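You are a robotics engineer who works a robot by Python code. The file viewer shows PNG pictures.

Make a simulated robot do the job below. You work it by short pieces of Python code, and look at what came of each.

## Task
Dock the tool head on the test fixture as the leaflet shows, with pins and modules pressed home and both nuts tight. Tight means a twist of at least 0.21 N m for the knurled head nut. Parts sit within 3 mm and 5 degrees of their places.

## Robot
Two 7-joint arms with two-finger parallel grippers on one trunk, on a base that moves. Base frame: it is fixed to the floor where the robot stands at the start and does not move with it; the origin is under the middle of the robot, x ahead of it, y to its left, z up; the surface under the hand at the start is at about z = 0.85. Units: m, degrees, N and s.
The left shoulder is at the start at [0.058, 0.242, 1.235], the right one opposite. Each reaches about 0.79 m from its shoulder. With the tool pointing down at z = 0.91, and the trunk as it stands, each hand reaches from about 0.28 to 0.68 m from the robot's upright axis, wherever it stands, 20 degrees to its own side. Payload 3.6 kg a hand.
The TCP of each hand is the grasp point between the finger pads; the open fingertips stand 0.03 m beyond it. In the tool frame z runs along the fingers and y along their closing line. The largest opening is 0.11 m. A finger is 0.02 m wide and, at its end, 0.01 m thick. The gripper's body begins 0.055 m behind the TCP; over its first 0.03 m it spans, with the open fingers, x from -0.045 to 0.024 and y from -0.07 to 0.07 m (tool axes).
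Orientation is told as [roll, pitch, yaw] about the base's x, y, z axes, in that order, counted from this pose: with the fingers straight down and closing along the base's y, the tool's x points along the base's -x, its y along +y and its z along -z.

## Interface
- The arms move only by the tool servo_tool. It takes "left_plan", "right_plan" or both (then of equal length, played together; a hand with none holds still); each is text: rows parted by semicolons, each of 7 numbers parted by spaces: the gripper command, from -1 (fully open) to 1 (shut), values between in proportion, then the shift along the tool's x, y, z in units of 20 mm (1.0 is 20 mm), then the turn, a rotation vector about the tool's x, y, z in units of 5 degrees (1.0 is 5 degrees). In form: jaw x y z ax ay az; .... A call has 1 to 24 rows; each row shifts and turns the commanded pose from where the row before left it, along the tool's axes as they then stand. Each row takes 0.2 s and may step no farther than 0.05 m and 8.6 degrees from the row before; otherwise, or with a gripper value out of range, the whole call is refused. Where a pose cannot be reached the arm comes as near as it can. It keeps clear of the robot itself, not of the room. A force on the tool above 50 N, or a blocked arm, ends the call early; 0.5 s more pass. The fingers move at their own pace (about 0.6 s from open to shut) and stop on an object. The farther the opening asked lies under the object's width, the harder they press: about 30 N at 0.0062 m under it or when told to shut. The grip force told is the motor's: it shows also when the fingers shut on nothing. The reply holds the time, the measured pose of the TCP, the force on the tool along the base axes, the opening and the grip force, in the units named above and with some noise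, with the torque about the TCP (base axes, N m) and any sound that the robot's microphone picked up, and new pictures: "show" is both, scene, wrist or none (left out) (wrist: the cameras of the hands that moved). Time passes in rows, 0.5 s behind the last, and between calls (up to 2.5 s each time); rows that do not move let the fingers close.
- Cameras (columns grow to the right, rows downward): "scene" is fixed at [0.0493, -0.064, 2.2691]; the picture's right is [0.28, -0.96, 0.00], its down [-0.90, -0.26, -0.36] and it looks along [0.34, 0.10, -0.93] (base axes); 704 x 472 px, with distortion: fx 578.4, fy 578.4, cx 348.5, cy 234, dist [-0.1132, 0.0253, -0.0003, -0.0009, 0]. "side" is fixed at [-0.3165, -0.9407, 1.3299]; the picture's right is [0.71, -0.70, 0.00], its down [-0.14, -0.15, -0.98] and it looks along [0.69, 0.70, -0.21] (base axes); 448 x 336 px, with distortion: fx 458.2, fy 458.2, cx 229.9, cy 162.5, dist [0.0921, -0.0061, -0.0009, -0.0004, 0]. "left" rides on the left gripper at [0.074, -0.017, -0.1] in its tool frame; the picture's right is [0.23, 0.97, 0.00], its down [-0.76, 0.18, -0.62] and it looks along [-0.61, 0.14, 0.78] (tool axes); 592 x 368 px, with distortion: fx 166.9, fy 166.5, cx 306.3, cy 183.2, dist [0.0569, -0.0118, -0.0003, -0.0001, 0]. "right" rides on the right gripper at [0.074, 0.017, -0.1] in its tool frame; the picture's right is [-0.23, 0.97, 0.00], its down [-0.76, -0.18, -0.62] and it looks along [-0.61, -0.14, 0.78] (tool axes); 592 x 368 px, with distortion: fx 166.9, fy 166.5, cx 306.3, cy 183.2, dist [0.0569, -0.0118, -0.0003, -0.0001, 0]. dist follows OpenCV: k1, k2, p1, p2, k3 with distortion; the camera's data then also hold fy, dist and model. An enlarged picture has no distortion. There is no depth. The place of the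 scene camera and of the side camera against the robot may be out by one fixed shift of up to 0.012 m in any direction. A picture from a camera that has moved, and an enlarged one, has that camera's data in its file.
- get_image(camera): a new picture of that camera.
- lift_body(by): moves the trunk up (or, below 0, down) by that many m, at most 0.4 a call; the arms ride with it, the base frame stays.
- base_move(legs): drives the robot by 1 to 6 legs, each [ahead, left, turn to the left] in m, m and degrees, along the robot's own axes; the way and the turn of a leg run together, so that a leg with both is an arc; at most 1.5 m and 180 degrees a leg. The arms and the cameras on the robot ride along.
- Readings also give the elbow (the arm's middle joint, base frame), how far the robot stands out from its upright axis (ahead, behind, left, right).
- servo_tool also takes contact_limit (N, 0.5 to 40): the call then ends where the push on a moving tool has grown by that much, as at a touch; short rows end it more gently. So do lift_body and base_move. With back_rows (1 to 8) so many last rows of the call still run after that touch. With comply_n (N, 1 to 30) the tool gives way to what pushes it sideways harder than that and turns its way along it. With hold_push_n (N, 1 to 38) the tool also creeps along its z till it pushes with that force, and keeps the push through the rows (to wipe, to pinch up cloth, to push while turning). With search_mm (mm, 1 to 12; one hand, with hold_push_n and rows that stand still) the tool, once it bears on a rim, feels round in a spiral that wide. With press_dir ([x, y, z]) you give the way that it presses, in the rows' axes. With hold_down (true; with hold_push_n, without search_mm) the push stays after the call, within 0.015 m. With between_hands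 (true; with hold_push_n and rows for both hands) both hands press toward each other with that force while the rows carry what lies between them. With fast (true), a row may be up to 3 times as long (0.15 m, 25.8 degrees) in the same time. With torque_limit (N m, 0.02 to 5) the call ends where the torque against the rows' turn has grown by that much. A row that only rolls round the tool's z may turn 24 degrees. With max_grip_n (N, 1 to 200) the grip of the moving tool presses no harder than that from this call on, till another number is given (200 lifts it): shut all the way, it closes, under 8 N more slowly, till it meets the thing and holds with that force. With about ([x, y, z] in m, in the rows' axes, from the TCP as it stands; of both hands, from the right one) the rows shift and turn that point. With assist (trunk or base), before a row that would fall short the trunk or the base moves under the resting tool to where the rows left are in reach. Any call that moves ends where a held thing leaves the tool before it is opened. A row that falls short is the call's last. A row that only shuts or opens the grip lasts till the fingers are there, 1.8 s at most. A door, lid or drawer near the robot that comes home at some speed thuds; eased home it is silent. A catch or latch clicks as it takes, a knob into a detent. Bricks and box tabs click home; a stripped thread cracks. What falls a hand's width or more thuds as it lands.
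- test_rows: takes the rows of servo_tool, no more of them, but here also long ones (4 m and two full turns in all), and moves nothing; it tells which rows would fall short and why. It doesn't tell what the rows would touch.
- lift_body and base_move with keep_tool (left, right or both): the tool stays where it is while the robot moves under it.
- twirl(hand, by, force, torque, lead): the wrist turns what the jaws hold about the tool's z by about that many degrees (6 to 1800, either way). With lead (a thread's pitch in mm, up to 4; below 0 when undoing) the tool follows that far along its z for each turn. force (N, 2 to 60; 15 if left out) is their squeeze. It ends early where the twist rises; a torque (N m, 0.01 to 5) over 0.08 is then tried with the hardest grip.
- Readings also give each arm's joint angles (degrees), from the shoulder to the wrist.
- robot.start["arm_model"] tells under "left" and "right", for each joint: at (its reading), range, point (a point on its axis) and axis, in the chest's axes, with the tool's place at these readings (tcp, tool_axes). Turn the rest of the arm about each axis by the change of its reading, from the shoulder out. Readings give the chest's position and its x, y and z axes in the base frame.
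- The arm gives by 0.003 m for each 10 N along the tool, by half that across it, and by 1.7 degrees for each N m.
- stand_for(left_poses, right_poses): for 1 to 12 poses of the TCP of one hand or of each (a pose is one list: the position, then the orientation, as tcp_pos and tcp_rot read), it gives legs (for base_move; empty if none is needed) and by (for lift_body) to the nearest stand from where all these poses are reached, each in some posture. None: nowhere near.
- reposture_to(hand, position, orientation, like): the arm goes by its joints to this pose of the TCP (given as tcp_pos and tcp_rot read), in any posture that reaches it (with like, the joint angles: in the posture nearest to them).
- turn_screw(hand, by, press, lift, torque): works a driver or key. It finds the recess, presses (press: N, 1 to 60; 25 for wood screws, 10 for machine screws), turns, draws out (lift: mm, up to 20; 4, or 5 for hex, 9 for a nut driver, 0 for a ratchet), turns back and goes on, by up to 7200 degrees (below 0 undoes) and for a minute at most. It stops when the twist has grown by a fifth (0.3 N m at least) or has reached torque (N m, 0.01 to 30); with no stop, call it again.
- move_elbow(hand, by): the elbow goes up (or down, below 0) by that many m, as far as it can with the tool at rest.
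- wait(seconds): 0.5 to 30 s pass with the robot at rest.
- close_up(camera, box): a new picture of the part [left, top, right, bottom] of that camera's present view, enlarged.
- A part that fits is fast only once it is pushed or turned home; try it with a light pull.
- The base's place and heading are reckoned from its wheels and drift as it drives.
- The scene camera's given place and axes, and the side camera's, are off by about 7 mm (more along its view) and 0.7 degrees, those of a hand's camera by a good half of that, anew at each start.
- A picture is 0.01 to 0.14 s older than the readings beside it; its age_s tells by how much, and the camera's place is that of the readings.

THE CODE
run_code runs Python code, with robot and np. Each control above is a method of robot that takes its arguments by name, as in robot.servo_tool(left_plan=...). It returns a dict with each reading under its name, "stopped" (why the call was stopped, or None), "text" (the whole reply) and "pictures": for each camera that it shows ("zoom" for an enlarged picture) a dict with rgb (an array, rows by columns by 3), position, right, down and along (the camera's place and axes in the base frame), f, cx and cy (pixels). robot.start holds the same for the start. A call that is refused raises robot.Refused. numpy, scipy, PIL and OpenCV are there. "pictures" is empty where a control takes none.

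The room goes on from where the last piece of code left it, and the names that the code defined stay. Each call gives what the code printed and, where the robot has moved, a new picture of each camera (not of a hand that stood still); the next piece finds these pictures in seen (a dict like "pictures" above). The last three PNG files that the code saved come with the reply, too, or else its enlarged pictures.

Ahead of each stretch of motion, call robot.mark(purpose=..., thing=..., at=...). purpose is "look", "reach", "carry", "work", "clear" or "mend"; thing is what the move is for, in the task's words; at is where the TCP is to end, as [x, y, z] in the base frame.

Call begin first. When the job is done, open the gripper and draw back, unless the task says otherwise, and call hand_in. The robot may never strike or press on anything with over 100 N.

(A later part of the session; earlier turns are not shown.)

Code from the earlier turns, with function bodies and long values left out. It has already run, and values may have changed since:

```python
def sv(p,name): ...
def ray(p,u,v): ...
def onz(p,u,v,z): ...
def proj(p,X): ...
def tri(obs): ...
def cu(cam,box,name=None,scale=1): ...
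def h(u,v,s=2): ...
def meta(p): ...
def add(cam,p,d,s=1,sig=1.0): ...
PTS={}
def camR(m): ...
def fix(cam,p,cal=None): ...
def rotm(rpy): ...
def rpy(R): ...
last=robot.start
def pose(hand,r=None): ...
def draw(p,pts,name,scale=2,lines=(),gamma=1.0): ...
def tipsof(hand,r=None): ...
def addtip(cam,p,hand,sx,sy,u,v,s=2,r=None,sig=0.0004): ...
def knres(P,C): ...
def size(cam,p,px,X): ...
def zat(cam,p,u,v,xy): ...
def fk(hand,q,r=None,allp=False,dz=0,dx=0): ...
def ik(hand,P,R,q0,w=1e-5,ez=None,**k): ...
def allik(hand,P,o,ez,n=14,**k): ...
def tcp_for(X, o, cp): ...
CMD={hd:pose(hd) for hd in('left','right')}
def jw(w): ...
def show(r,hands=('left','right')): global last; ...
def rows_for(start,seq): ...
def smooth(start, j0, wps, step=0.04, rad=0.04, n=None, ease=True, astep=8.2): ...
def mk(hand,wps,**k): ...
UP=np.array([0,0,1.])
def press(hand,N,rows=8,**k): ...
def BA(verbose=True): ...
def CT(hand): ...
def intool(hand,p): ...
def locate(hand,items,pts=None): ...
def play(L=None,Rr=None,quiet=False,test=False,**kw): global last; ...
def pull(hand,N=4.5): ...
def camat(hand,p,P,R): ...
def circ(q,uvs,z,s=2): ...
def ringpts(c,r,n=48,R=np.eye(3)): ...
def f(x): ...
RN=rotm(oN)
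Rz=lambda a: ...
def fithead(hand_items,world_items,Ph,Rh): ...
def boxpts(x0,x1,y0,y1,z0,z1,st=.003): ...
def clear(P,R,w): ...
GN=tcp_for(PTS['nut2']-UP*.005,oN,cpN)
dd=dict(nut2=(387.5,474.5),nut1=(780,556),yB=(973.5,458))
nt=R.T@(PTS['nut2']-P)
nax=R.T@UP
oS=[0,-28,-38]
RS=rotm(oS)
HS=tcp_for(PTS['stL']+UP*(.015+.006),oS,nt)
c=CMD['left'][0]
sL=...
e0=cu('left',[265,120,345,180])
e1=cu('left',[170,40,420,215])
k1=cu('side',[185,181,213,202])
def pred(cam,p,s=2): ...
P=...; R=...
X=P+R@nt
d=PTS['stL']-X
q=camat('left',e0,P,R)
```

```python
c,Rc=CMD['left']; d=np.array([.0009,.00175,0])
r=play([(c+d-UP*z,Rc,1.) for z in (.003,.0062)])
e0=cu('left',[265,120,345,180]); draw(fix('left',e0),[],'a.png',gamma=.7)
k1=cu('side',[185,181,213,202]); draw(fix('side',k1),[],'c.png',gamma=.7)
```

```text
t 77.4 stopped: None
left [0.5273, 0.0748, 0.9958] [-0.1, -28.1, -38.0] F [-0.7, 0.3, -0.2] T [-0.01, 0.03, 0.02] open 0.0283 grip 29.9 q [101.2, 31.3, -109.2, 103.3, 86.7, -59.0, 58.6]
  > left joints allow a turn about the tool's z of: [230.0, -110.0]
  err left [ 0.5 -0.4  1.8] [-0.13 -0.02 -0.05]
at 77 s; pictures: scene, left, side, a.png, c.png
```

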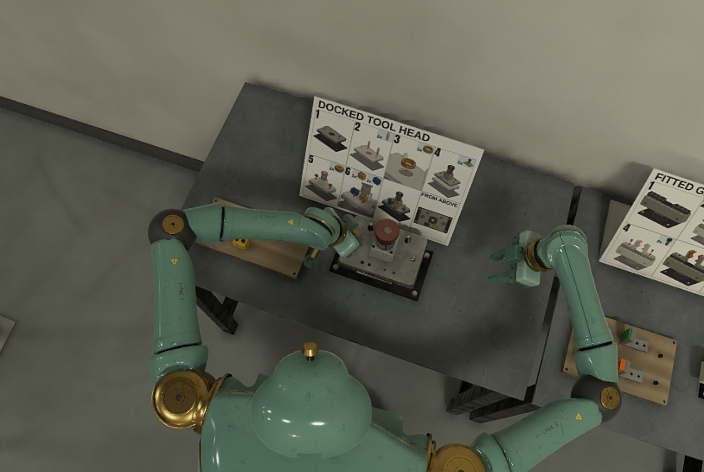

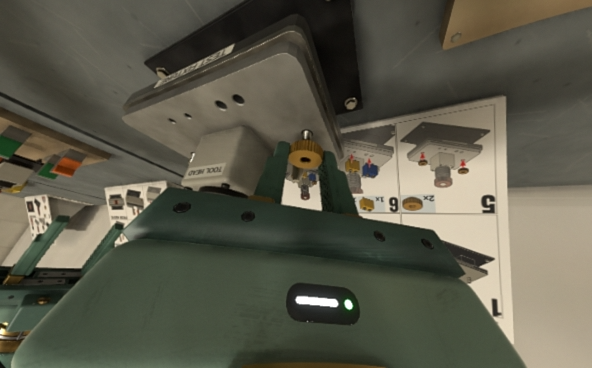

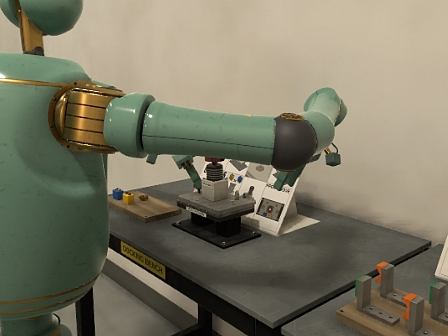

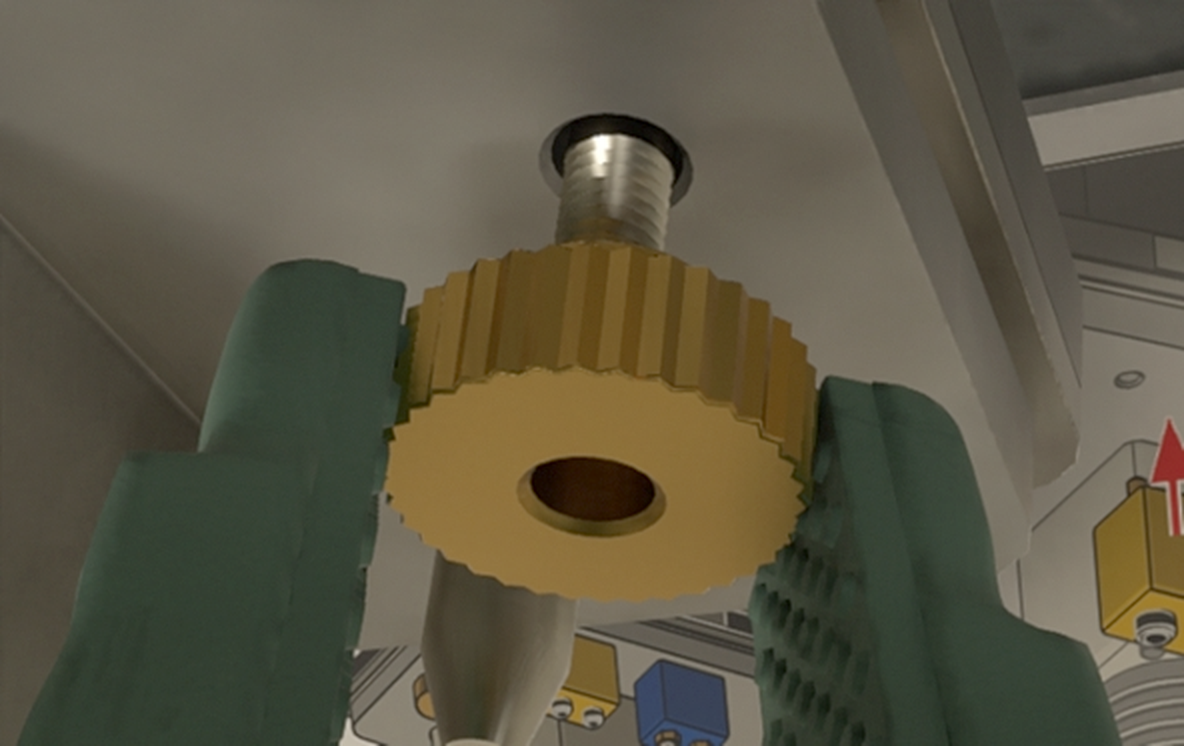

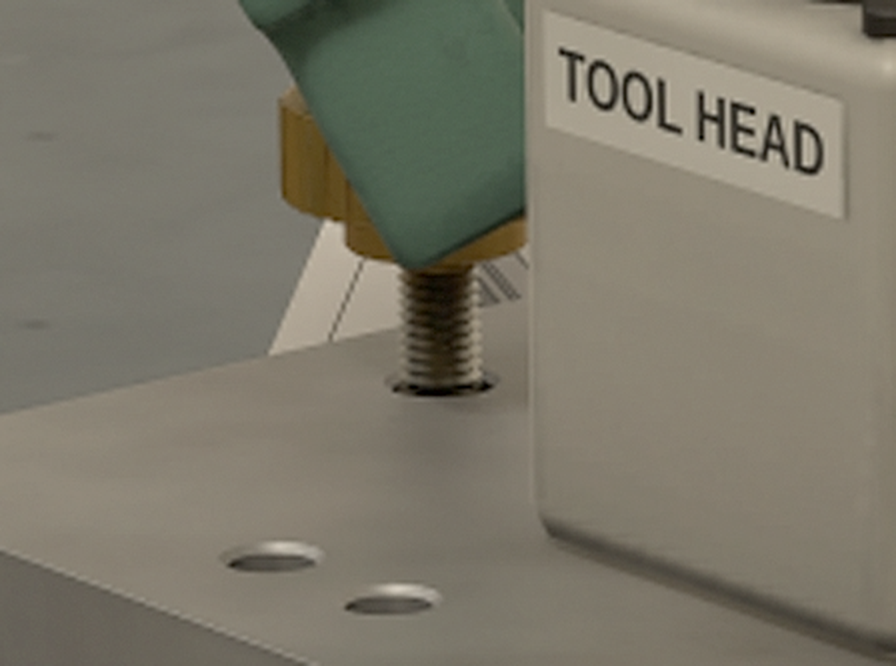

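```python
z0=last['left_tcp_pos'][2]; c0=CMD['left'][0].copy()
r=press('left',5,5); print(z0-r['left_tcp_pos'][2])
e0=cu('left',[265,120,345,180]); draw(fix('left',e0),[],'a.png',gamma=.7)
k1=cu('side',[185,181,213,202]); draw(fix('side',k1),[],'c.png',gamma=.7)
```

```text
t 78.8 stopped: None
left [0.5268, 0.0732, 0.9866] [-0.3, -28.1, -38.0] F [-0.7, -3.1, 0.2] T [-0.03, 0.02, -0.07] open 0.0282 grip 29.6 q [100.0, 31.1, -109.3, 102.9, 85.4, -58.4, 58.7]
  > left_mean force: [-0.39, -1.08, 0.01]
  > right_mean force: [-0.07, 0.0, -0.01]
  > left joints allow a turn about the tool's z of: [230.0, -110.0]
  err left [ 0.  -2.  -7.4] [-0.27  0.08 -0.14]
0.009199999999999986
at 79 s; pictures: scene, left, side, a.png, c.png
```

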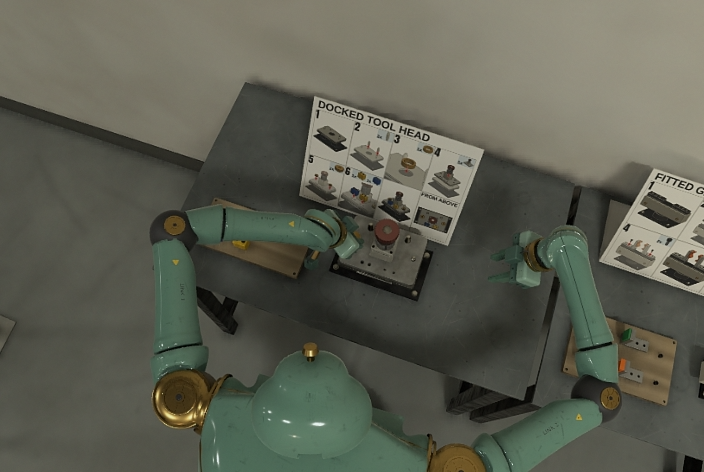

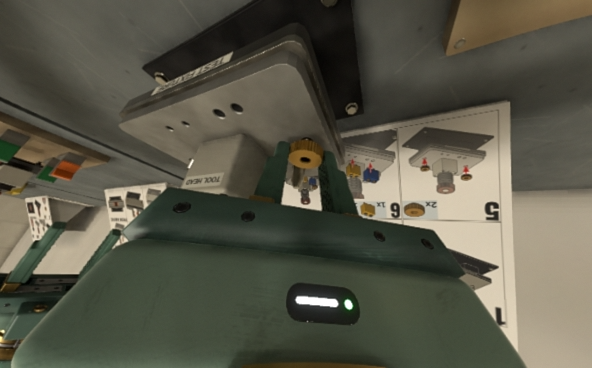

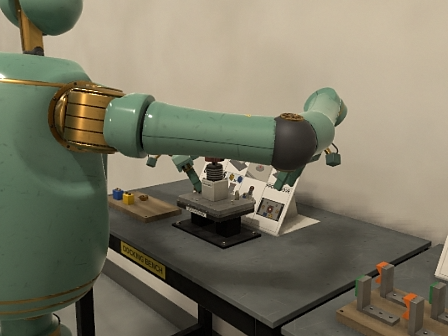

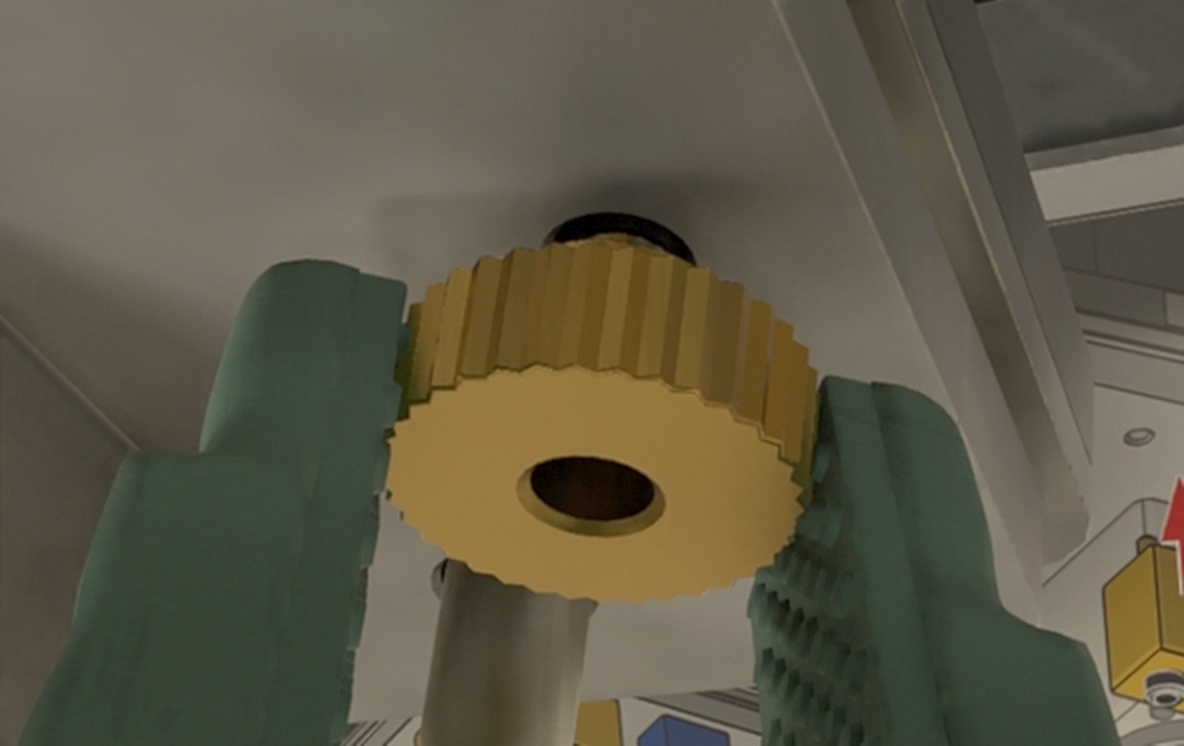

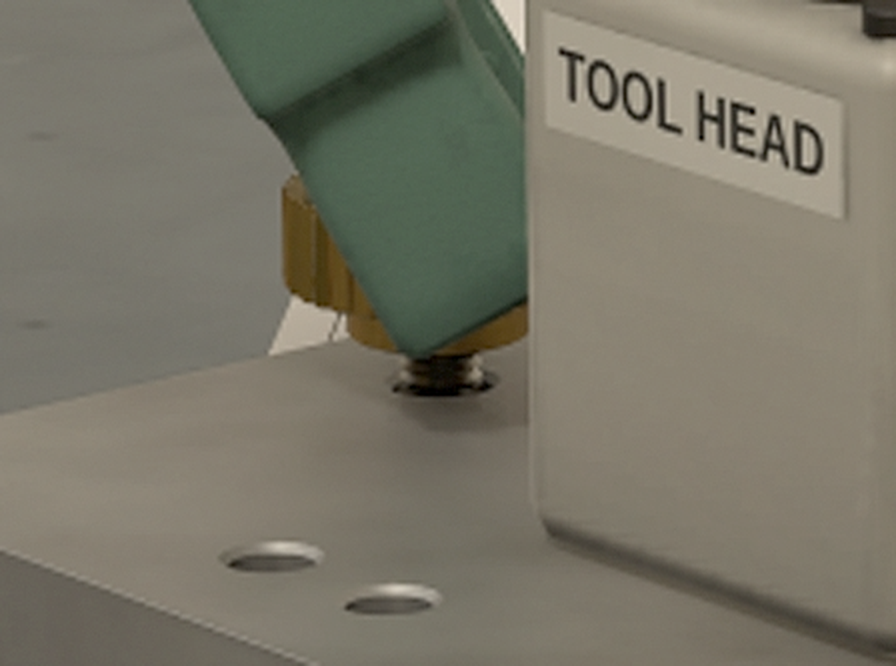

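```python
def orbit(hand,ang,n,j,dz=0.,d=np.zeros(3),axis_t=None,ease=True,start=None):
    c,Rc=start or CMD[hand]; a_t=nt if axis_t is None else axis_t; A=c+Rc@a_t
    w=np.ones(n)
    if ease: w[0]=w[-1]=.55
    ts=np.cumsum(w)/w.sum(); out=[]
    for t in ts:
        R=Rz(ang*t)@Rc; out.append((A+np.asarray(d)*min(1,t*n/2)+UP*dz*t-R@a_t,R,j))
    return out
def twist(hand,r=None,a_t=None):
    r=r or last; P,R=pose(hand,r); F=np.array(r.get(hand+'_mean force') or r[hand+'_contact_force']); T=np.array(r[hand+'_torque'])
    return (T-np.cross(R@(nt if a_t is None else a_t),F))[2].round(3)
seq=orbit('left',-102,13,1.,d=[-.0003,-.0015,0])
t=robot.test_rows(left_plan=rows_for(CMD['left'],seq))['text']; print(t)
robot.mark(purpose='work',thing='first nut',at=list(map(float,seq[-1][0])))
if 'every row' in t:
    r=play(seq,hold_push_n=4,press_dir=list(map(float,RS.T@(-UP))),torque_limit=.3); print(twist('left'))
    e0=cu('left',[265,120,345,180]); draw(fix('left',e0),[],'a.png',gamma=.7)
    k1=cu('side',[185,181,213,202]); draw(fix('side',k1),[],'c.png',gamma=.7)
```

```text
every row is in reach
t 81.8 stopped: None
left [0.5391, 0.0734, 0.9868] [-0.4, -28.2, -139.8] F [-6.9, 0.8, 1.4] T [0.01, 0.2, 0.0] open 0.0282 grip 30.1 q [87.3, 12.8, -88.3, 50.3, 146.9, -110.8, -67.4]
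  > left joints allow a turn about the tool's z of: [130.0, -250.0]
  err left [-3.1  1.3  0.3] [0.14 0.38 0.01]
0.051
at 82 s; pictures: scene, left, side, a.png, c.png
```

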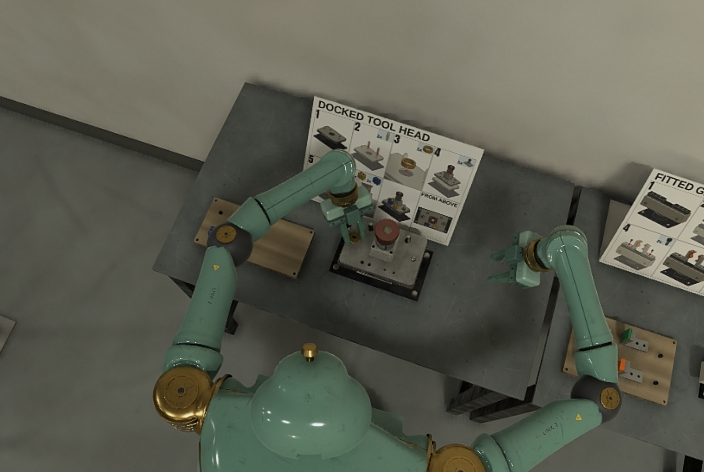

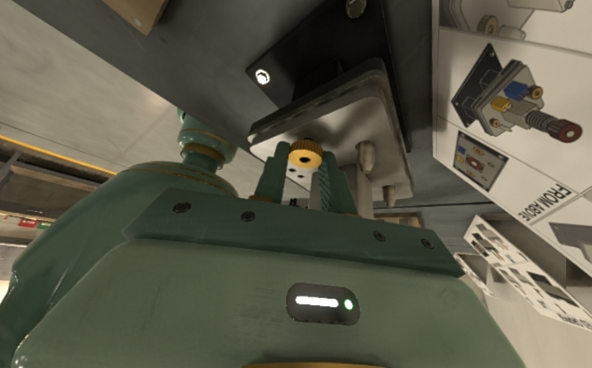

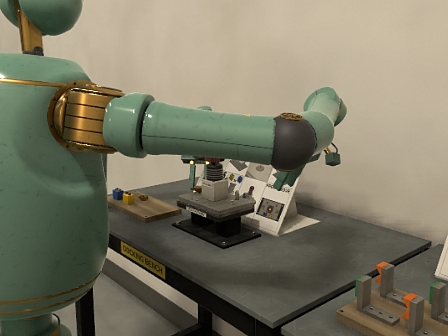

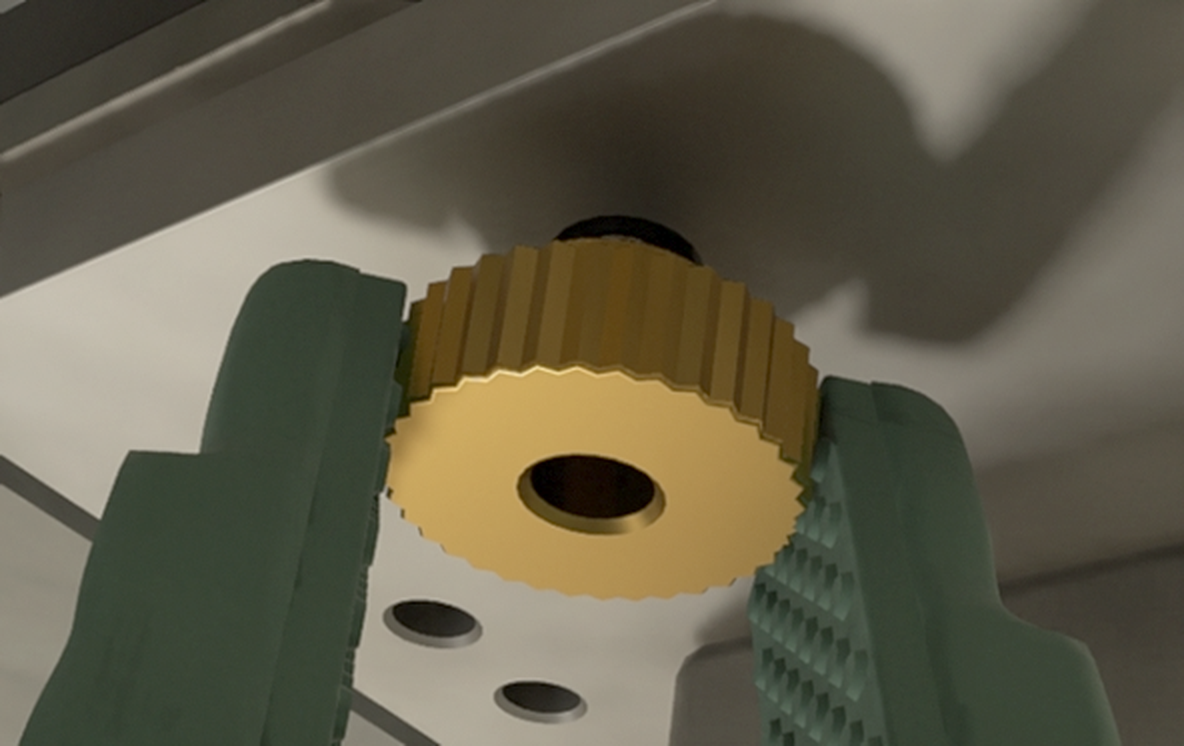

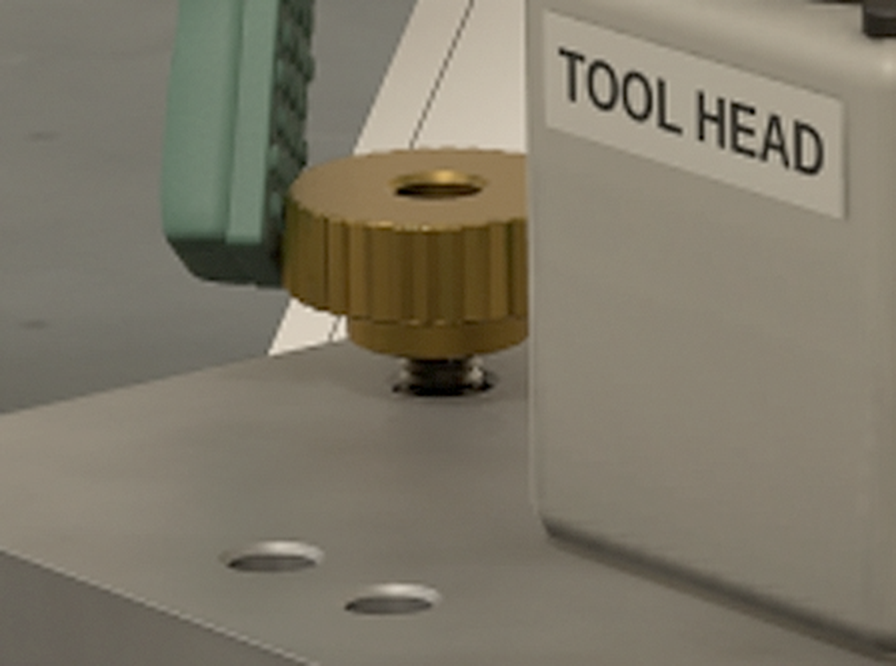

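```python
CMD['left']=(np.r_[seq[-1][0][:2],CMD['left'][0][2]],seq[-1][1])
NS={'left':dict(y0=-36.,y1=-138.,ref=np.array([.5268,.0732,.9863])+RS@nt,b0=np.array([-.0003,-.0015,0]),b1=np.array([-.0033,-.0011,0]),a=nt.copy(),total=102.)}
def arc(hand,ya,yb,A0,A1,j,n=13):
    S=NS[hand]; w=np.ones(n); w[0]=w[-1]=.55; out=[]
    for t in np.cumsum(w)/w.sum():
        R=rotm([0,-28,ya+(yb-ya)*t]); out.append((A0+(A1-A0)*t-R@S['a'],R,j))
    return out
def pl(hand,seq,**k): return play(**({'L':seq} if hand=='left' else {'Rr':seq}),**k)
def back(hand,w=.043):
    S=NS[hand]; c,Rc=CMD[hand]; ya=rpy(Rc)[2]
    A1=S['ref']+S['b1']
    seq=[(A1-Rc@S['a'],Rc,jw(w)),(A1-Rc@S['a'],Rc,jw(w))]+arc(hand,ya,S['y0'],A1,S['ref']+S['b0'],jw(w))
    r=pl(hand,seq,quiet=True); P,R=pose(hand); e=P+R@S['a']-S['ref']; S['e']=e
    print('back t',r['time'],r['stopped'],'e',(e*1000).round(1),'F',r[hand+'_contact_force'],'open',r[hand+'_opening'],'elbow',r[hand+'_elbow'])
    return r
def fwd(hand,tl=.25,grip=15):
    S=NS[hand]; c,Rc=CMD[hand]; ang=abs(S['y1']-S['y0']); dz=-.00125*ang/360
    A0=S['ref']+S['b0']-.5*S['e']; S['b0']=S['b0']-.5*S['e']
    seq=[(c,Rc,1.)]+arc(hand,S['y0'],S['y1'],A0,S['ref']+S['b1']+UP*dz,1.)
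    r=pl(hand,seq,quiet=True,torque_limit=tl,max_grip_n=grip); P,R=pose(hand); F=np.array(r[hand+'_contact_force'])
    if not r['stopped']:
        S['ref']=S['ref']+UP*dz; S['total']+=ang; S['b1']=S['b1']+.5*(F-[0,0,1])/2200
    print('fwd  t',r['time'],r['stopped'],'tot',S['total'],'axis',P+R@S['a'],'yaw',r[hand+'_tcp_rot'][2],'F',F,'twist',twist(hand,r,S['a']),'open',r[hand+'_opening'],r[hand+'_grasp_force'],[l for l in r['text'].split('\n') if 'heard' in l])
    return r
r=back('left')
e0=cu('left',[255,115,355,185]); draw(fix('left',e0),[],'a.png',gamma=.7)
k1=cu('side',[185,181,213,202]); draw(fix('side',k1),[],'c.png',gamma=.7)
k4=cu('scene',[310,205,410,275]); draw(fix('scene',k4),[],'b.png',1,gamma=.8)
```

```text
back t 85.4 None e [-0.2 -0.7  0.9] F [0.1, -0.7, 0.0] open 0.0432 elbow [0.3397, 0.3785, 1.2329]
at 85 s; pictures: scene, left, side, a.png, c.png, b.png
```

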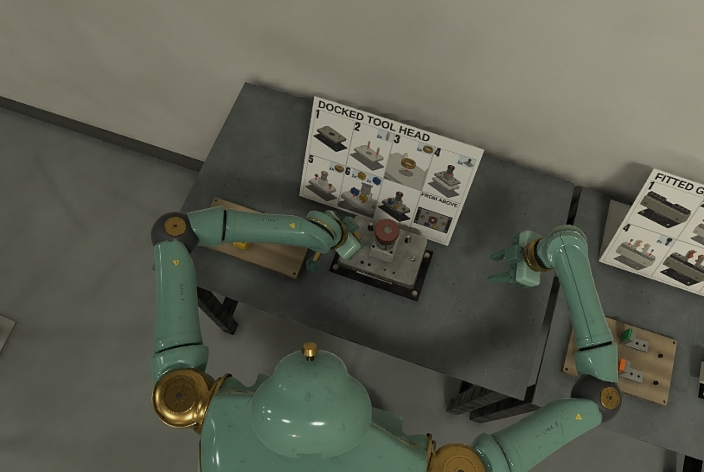

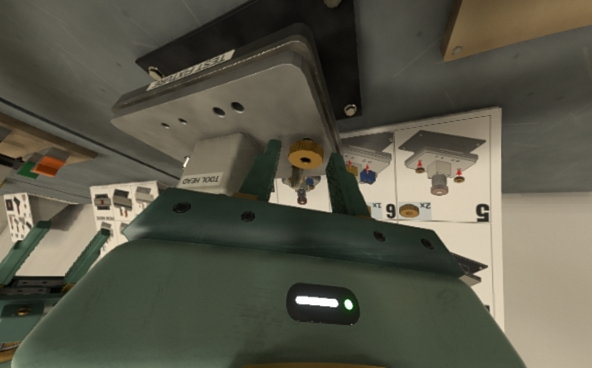

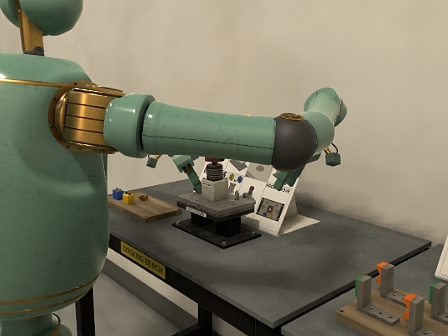

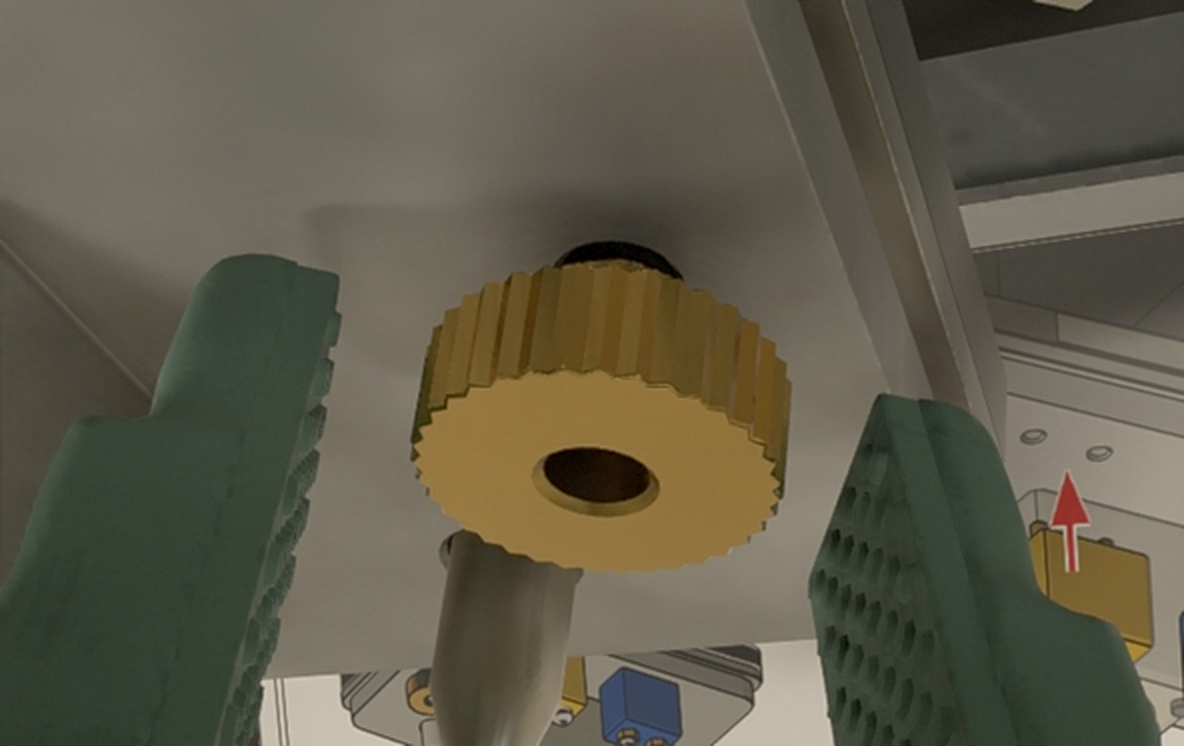

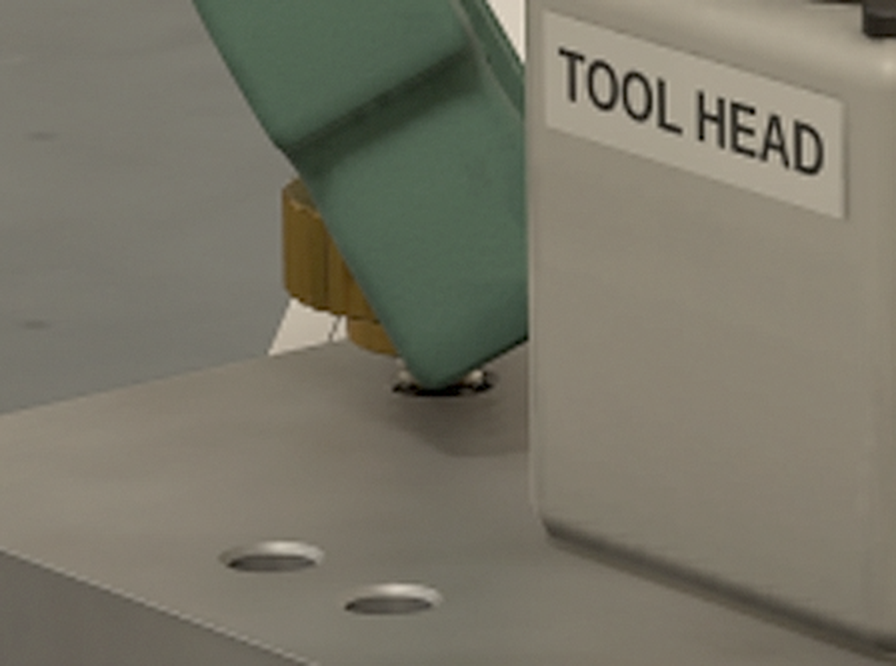

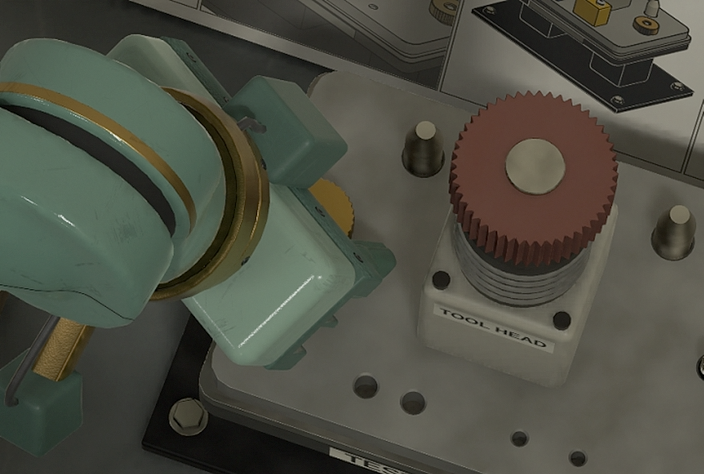

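```python
B=boxpts(-.045,.024,-.058,.058,-.14,-.055); BODY=B[B[:,0]>=-np.interp(np.abs(B[:,1]),[.02,.058],[.0451,.026])]
for y in (-5,-10,-15,-20,-25,-36):
    o=[0,-28,y]; print(y,clear(tcp_for([*PTS['stL'][:2],.963],o,nt),rotm(o),.043))
r=fwd('left')
k1=cu('side',[185,181,213,202]); draw(fix('side',k1),[],'c.png',gamma=.7)
```

```text
-5 [-0.6 87.1 10.3 22.3  6. ]
-10 [ 3.9 88.1 10.3 24.4  6. ]
-15 [ 8.8 89.  10.7 26.4  6. ]
-20 [13.9 89.7 11.4 28.4  6. ]
-25 [18.2 90.2 12.3 30.5  6. ]
-36 [24.5 90.7 15.1 35.3  6. ]
fwd  t 89.4 None tot 204.0 axis [0.5335 0.067  0.9657] yaw -137.8 F [6.5 3.9 1.2] twist 0.025 open 0.0288 13.1 []
at 89 s; pictures: scene, left, side, c.png
```

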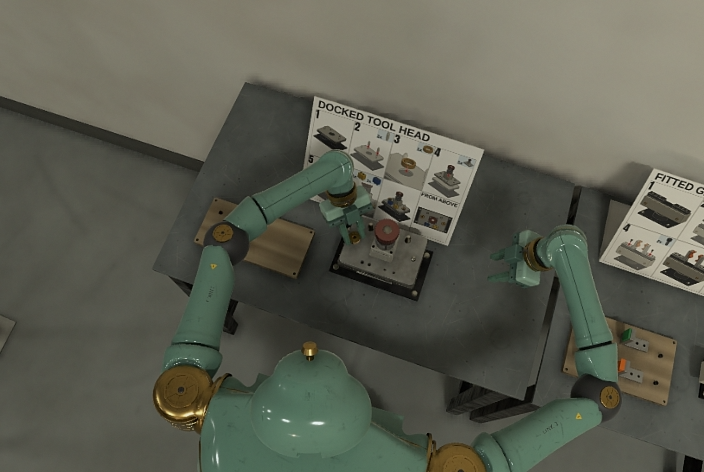

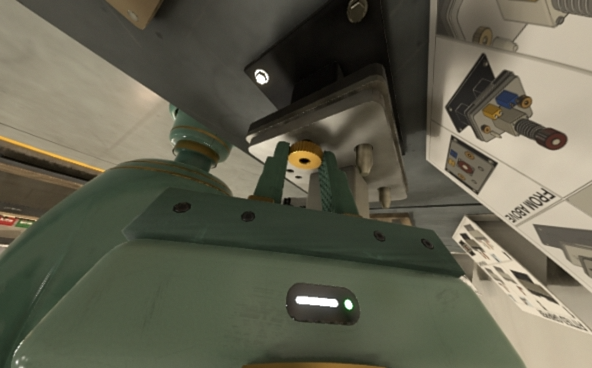

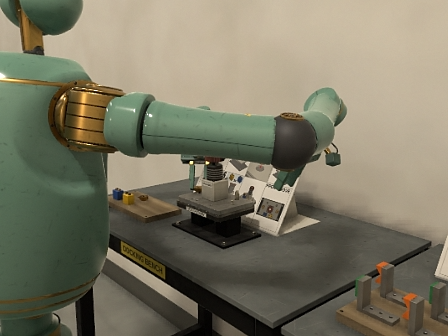

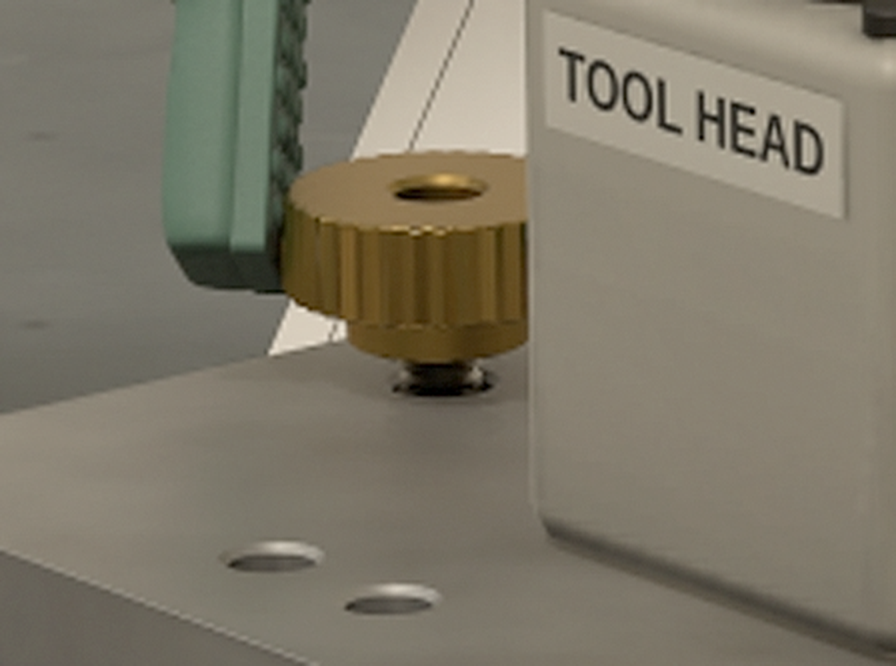

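```python
def arc(hand,ya,yb,A0,A1,j,n=None):
    n=n or int(np.ceil(abs(yb-ya)/8.55+.9)); n=max(n,2)
    S=NS[hand]; w=np.ones(n); w[0]=w[-1]=.55; out=[]
    for t in np.cumsum(w)/w.sum():
        R=rotm([0,-28,ya+(yb-ya)*t]); out.append((A0+(A1-A0)*t-R@S['a'],R,j))
    return out
def back(hand,w=.042,**k):
    S=NS[hand]; c,Rc=CMD[hand]; ya=rpy(Rc)[2]
    A1=S['ref']+S['b1']
    seq=[(A1-Rc@S['a'],Rc,jw(w)),(A1-Rc@S['a'],Rc,jw(w))]+arc(hand,ya,S['y0'],A1,S['ref']+S['b0'],jw(w))
    r=pl(hand,seq,quiet=True,**k); P,R=pose(hand); e=P+R@S['a']-S['ref']; S['e']=e
    print('back t',r['time'],r['stopped'],'e',(e*1000).round(1),'F',r[hand+'_contact_force'],'open',r[hand+'_opening'],'elbow',r[hand+'_elbow'],[l for l in r['text'].split('\n') if 'heard' in l])
    return r
def cycles(hand,n,first={}):
    for i in range(n):
        r=back(hand,**(first if i==0 else {}))
        if r['stopped'] or np.linalg.norm(NS[hand]['e'])>.0035 or np.linalg.norm(r[hand+'_contact_force'])>3: break
        r=fwd(hand)
        if r['stopped'] or np.linalg.norm(r[hand+'_contact_force'])>12 or twist(hand,r,NS[hand]['a'])>.13: break
NS['left']['y0']=-18.
cycles('left',4,dict(contact_limit=8))
k1=cu('side',[185,181,213,202]); draw(fix('side',k1),[],'c.png',gamma=.7)
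```

```text
back t 93.3 None e [-1.5 -1.   0.4] F [0.2, -0.3, 0.4] open 0.0424 elbow [0.3505, 0.3554, 1.2493] []
fwd  t 97.5 None tot 324.0 axis [0.5337 0.0673 0.9653] yaw -137.9 F [ 1.8 -3.2  0.6] twist 0.004 open 0.0288 13.0 []
back t 102.5 None e [-1.7  0.1  0.3] F [1.0, -0.5, -0.6] open 0.0426 elbow [0.3493, 0.3618, 1.2423] []
fwd  t 106.7 None tot 444.0 axis [0.5333 0.0674 0.9654] yaw -138.0 F [4.7 0.9 1.4] twist 0.015 open 0.0287 12.9 []
back t 110.5 None e [ 1.4 -1.3 -0.4] F [-0.5, -0.5, -0.7] open 0.0416 elbow [0.3494, 0.354, 1.2494] []
fwd  t 114.7 None tot 564.0 axis [0.5322 0.0652 0.9638] yaw -137.9 F [ 2.2 -1.9 -0.6] twist 0.021 open 0.0287 13.8 []
back t 118.8 None e [-1.   0.2 -1. ] F [-0.3, -0.2, 0.2] open 0.0416 elbow [0.3492, 0.3567, 1.2562] []
fwd  t 123.1 None tot 684.0 axis [0.5337 0.0672 0.964 ] yaw -138.1 F [-2.2  1.1  0.5] twist 0.023 open 0.029 14.4 []
at 123 s; pictures: scene, side, c.png
```

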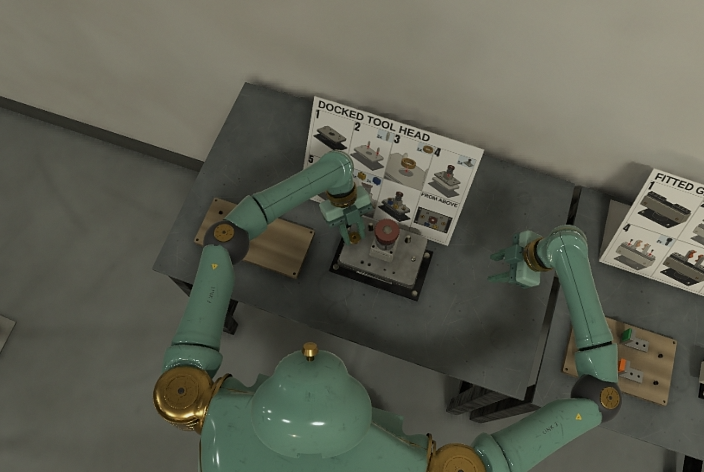

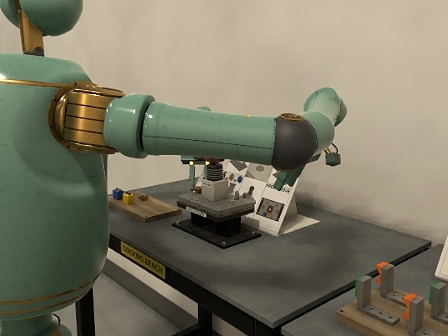

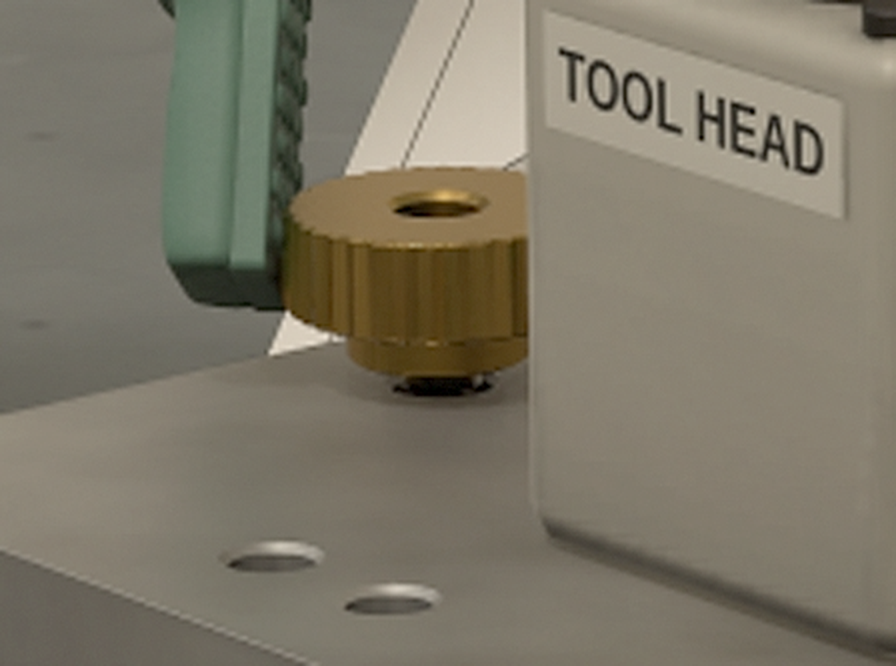

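```python
def fwd(hand,tl=.25,grip=15):
    S=NS[hand]; c,Rc=CMD[hand]; ang=abs(S['y1']-S['y0']); dz=-.00125*ang/360
    S['b0']=S['b0']-.25*S['e']; A0=S['ref']+S['b0']-.25*S['e']
    seq=[(c,Rc,1.)]+arc(hand,S['y0'],S['y1'],A0,S['ref']+S['b1']+UP*dz,1.); S['seq']=seq
    r=pl(hand,seq,quiet=True,torque_limit=tl,max_grip_n=grip); P,R=pose(hand); F=np.array(r[hand+'_contact_force'])
    if not r['stopped']:
        S['ref']=S['ref']+UP*dz; S['total']+=ang; S['b1']=S['b1']+.2*(F-[0,0,.5])/2200
    print('fwd  t',r['time'],r['stopped'],'tot',S['total'],'axis',P+R@S['a'],'yaw',r[hand+'_tcp_rot'][2],'F',F,'twist',twist(hand,r,S['a']),'open',r[hand+'_opening'],r[hand+'_grasp_force'],[l for l in r['text'].split('\n') if 'heard' in l])
    return r
NS['left']['ref']+=UP*.0005
cycles('left',8)
k1=cu('side',[185,181,213,202]); draw(fix('side',k1),[],'c.png',gamma=.7)
```

```text
back t 127.1 None e [-0.9  0.9  0.4] F [0.3, 0.3, 0.4] open 0.0419 elbow [0.347, 0.3587, 1.2419] []
fwd  t 131.4 None tot 804.0 axis [0.5346 0.0678 0.9644] yaw -138.2 F [ 3.6 -0.9  0.5] twist 0.019 open 0.0284 13.8 []
back t 135.3 None e [-0.4 -0.   0.8] F [-0.3, 0.0, 0.5] open 0.0428 elbow [0.3498, 0.3534, 1.2505] []
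fwd  t 139.5 None tot 924.0 axis [0.5333 0.0671 0.9643] yaw -137.7 F [0.3 1.5 3.4] twist 0.039 open 0.0289 12.9 []
back t 143.8 None e [-0.4  0.7 -1.4] F [-0.2, -0.8, 0.1] open 0.0428 elbow [0.3471, 0.3524, 1.2561] []
fwd  t 148.2 None tot 1044.0 axis [0.5327 0.066  0.9631] yaw -137.9 F [-1.5  0.3  2.9] twist -0.048 open 0.0282 12.0 []
back t 152.4 None e [ 1.1 -0.3 -1.1] F [0.7, 1.0, 0.2] open 0.0427 elbow [0.3518, 0.3479, 1.269] []
fwd  t 156.8 None tot 1164.0 axis [0.5328 0.0673 0.9637] yaw -137.8 F [-0.7  1.   3.4] twist -0.018 open 0.0289 13.3 []
back t 160.8 None e [ 0.3 -0.3  1.3] F [0.4, -0.1, -0.2] open 0.0426 elbow [0.352, 0.3541, 1.2585] []
fwd  t 165.4 None tot 1284.0 axis [0.5322 0.0664 0.9631] yaw -138.1 F [-1.2  1.9  1.9] twist -0.048 open 0.0283 12.9 []
back t 169.6 None e [-0.9  0.2  0.7] F [0.0, -1.0, 0.3] open 0.0418 elbow [0.3476, 0.3559, 1.2406] []
fwd  t 173.8 None tot 1404.0 axis [0.5341 0.0674 0.9629] yaw -137.9 F [ 1.   1.3 -0.3] twist 0.073 open 0.0287 13.4 []
back t 177.8 None e [-0.6 -0.2  1.4] F [0.2, -0.1, 0.3] open 0.0416 elbow [0.3518, 0.3533, 1.2458] []
fwd  t 182.0 None tot 1524.0 axis [0.5331 0.0664 0.9615] yaw -137.9 F [ 0.2 -1.5 -0.2] twist 0.007 open 0.0286 13.4 []
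back t 186.1 None e [0.4 0.5 0.2] F [-0.3, 0.2, -0.5] open 0.0415 elbow [0.3503, 0.3477, 1.2595] []
fwd  t 190.4 None tot 1644.0 axis [0.5327 0.0668 0.9616] yaw -137.7 F [-2.8  0.7  0.3] twist 0.084 open 0.0289 13.2 []
at 190 s; pictures: scene, side, c.png
```

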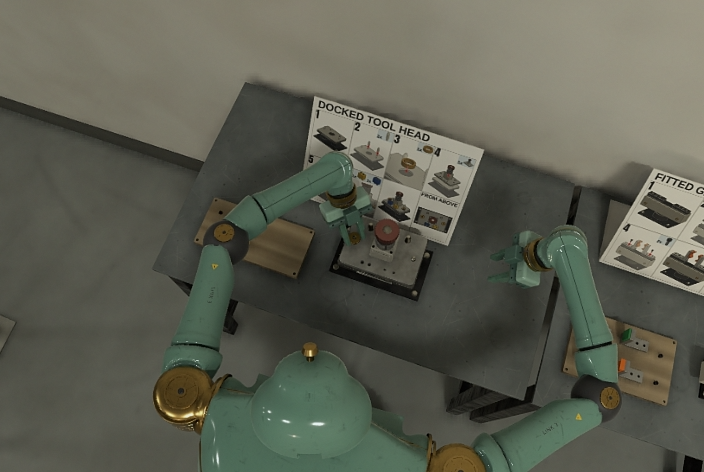

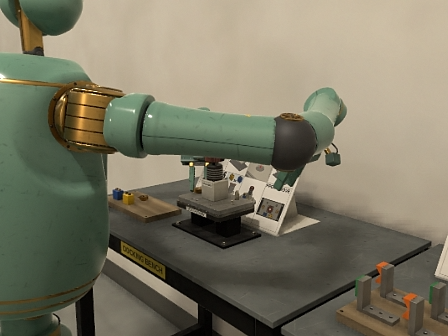

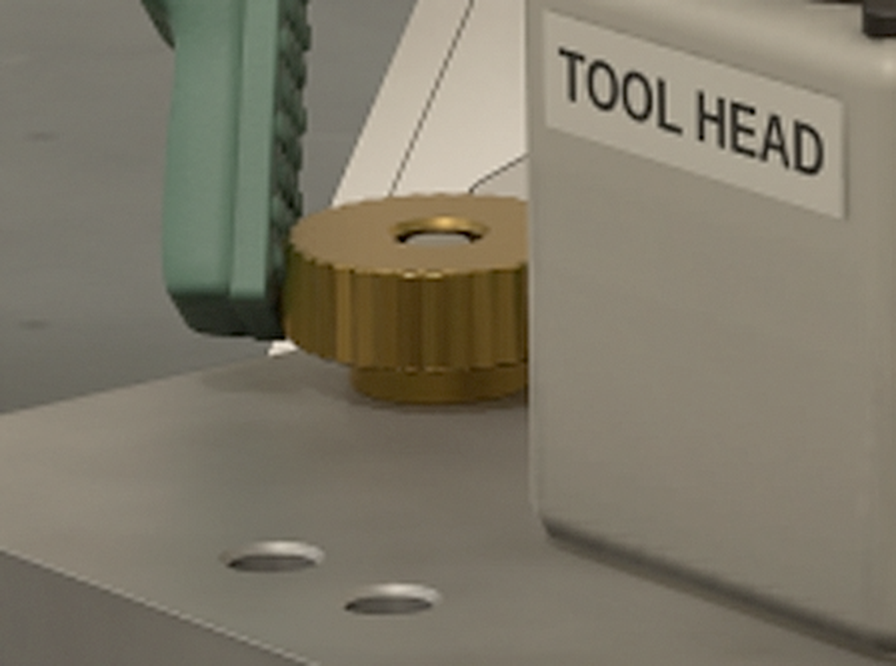

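```python
k1=cu('side',[192,191,206,201]); draw(fix('side',k1),[],'c.png',gamma=.6,lines=[ringpts(PTS['DsL'],.009)[22:40]])
e0=cu('left',[265,120,345,180]); draw(fix('left',e0),[],'a.png',gamma=.7)
```

```text
at 190 s; pictures: c.png, a.png
```

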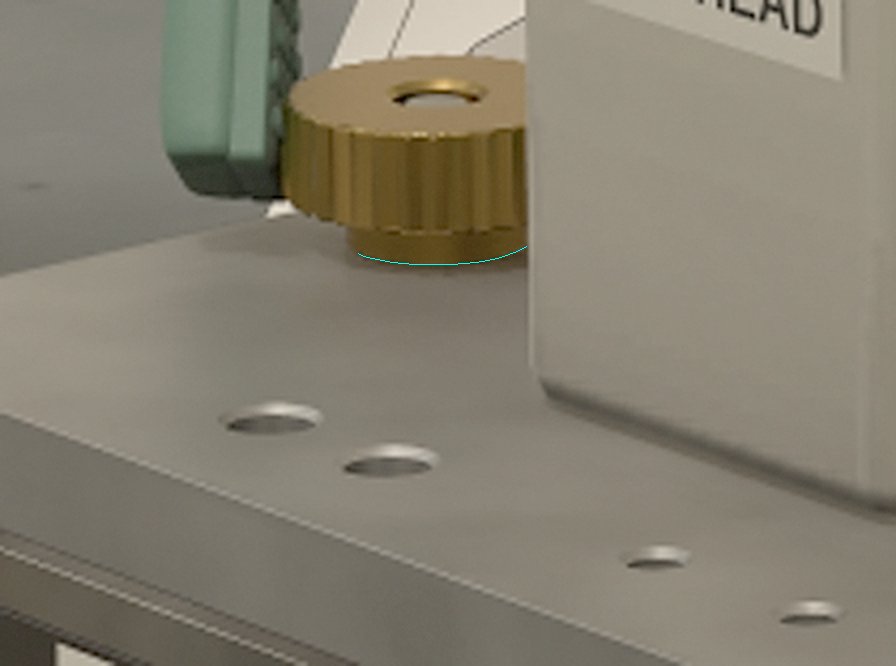

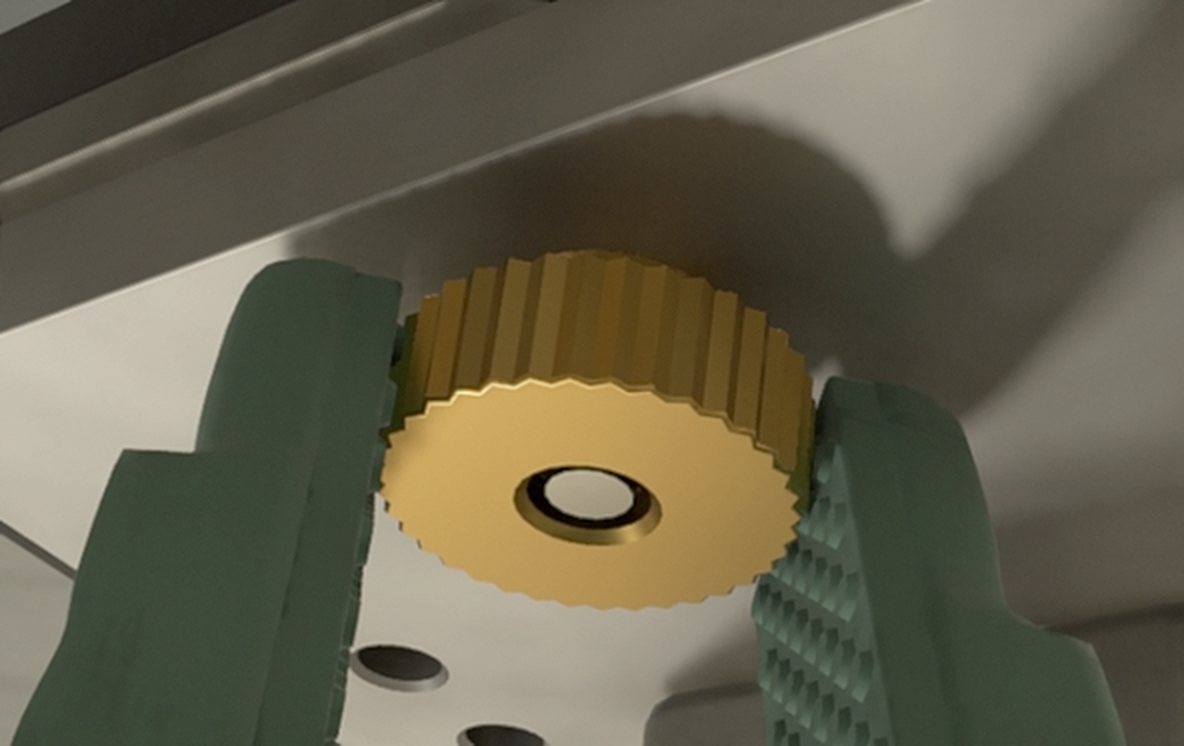

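```python
S=NS['left']; S['ref']+=UP*.0004
r=back('left')
def tighten(hand,ang,per,tl,grip,first=False):
    S=NS[hand]; c,Rc=CMD[hand]; sg=np.sign(S['y1']-S['y0']); ya=rpy(Rc)[2]
    def at(y):
        t=(y-S['y0'])/(S['y1']-S['y0']); R=rotm([0,-28,y]); return S['ref']+S['b0']+(S['b1']-S['b0'])*t-R@S['a'],R
    n=int(round(ang/per)); seq=([(c,Rc,1.)] if first else [])+[(*at(ya+sg*per*(i+1)),1.) for i in range(n)]
    r=pl(hand,seq,quiet=True,torque_limit=tl,max_grip_n=grip)
    if r['stopped']: CMD[hand]=at(r[hand+'_tcp_rot'][2])
    show(r,[hand]); print('twist',twist(hand,r,S['a'])); return r
r=tighten('left',66,3,.3,24,True)
k1=cu('side',[192,191,206,201]); draw(fix('side',k1),[],'c.png',gamma=.6)
e0=cu('left',[265,120,345,180]); draw(fix('left',e0),[],'a.png',gamma=.7)
```

```text
back t 194.5 None e [-0.5 -1.3 -0.8] F [-0.5, -0.4, -0.8] open 0.0426 elbow [0.3528, 0.3478, 1.2655] []
t 196.3 stopped: stopped in row 4 (left hand): the torque grew by the amount asked; the commanded pose is now the measured one
left [0.5267, 0.0704, 0.9806] [0.0, -28.2, -23.6] F [0.6, 1.2, 1.7] T [0.03, -0.03, -0.06] open 0.0283 grip 23.4 q [104.1, 26.2, -115.6, 104.0, 80.1, -61.2, 83.3]
  > left joints allow a turn about the tool's z of: [260.0, -90.0]
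  > stopped in row 4 (left hand): the torque grew by the amount asked; the commanded pose is now the measured one
twist -0.074
at 196 s; pictures: scene, left, side, c.png, a.png
```

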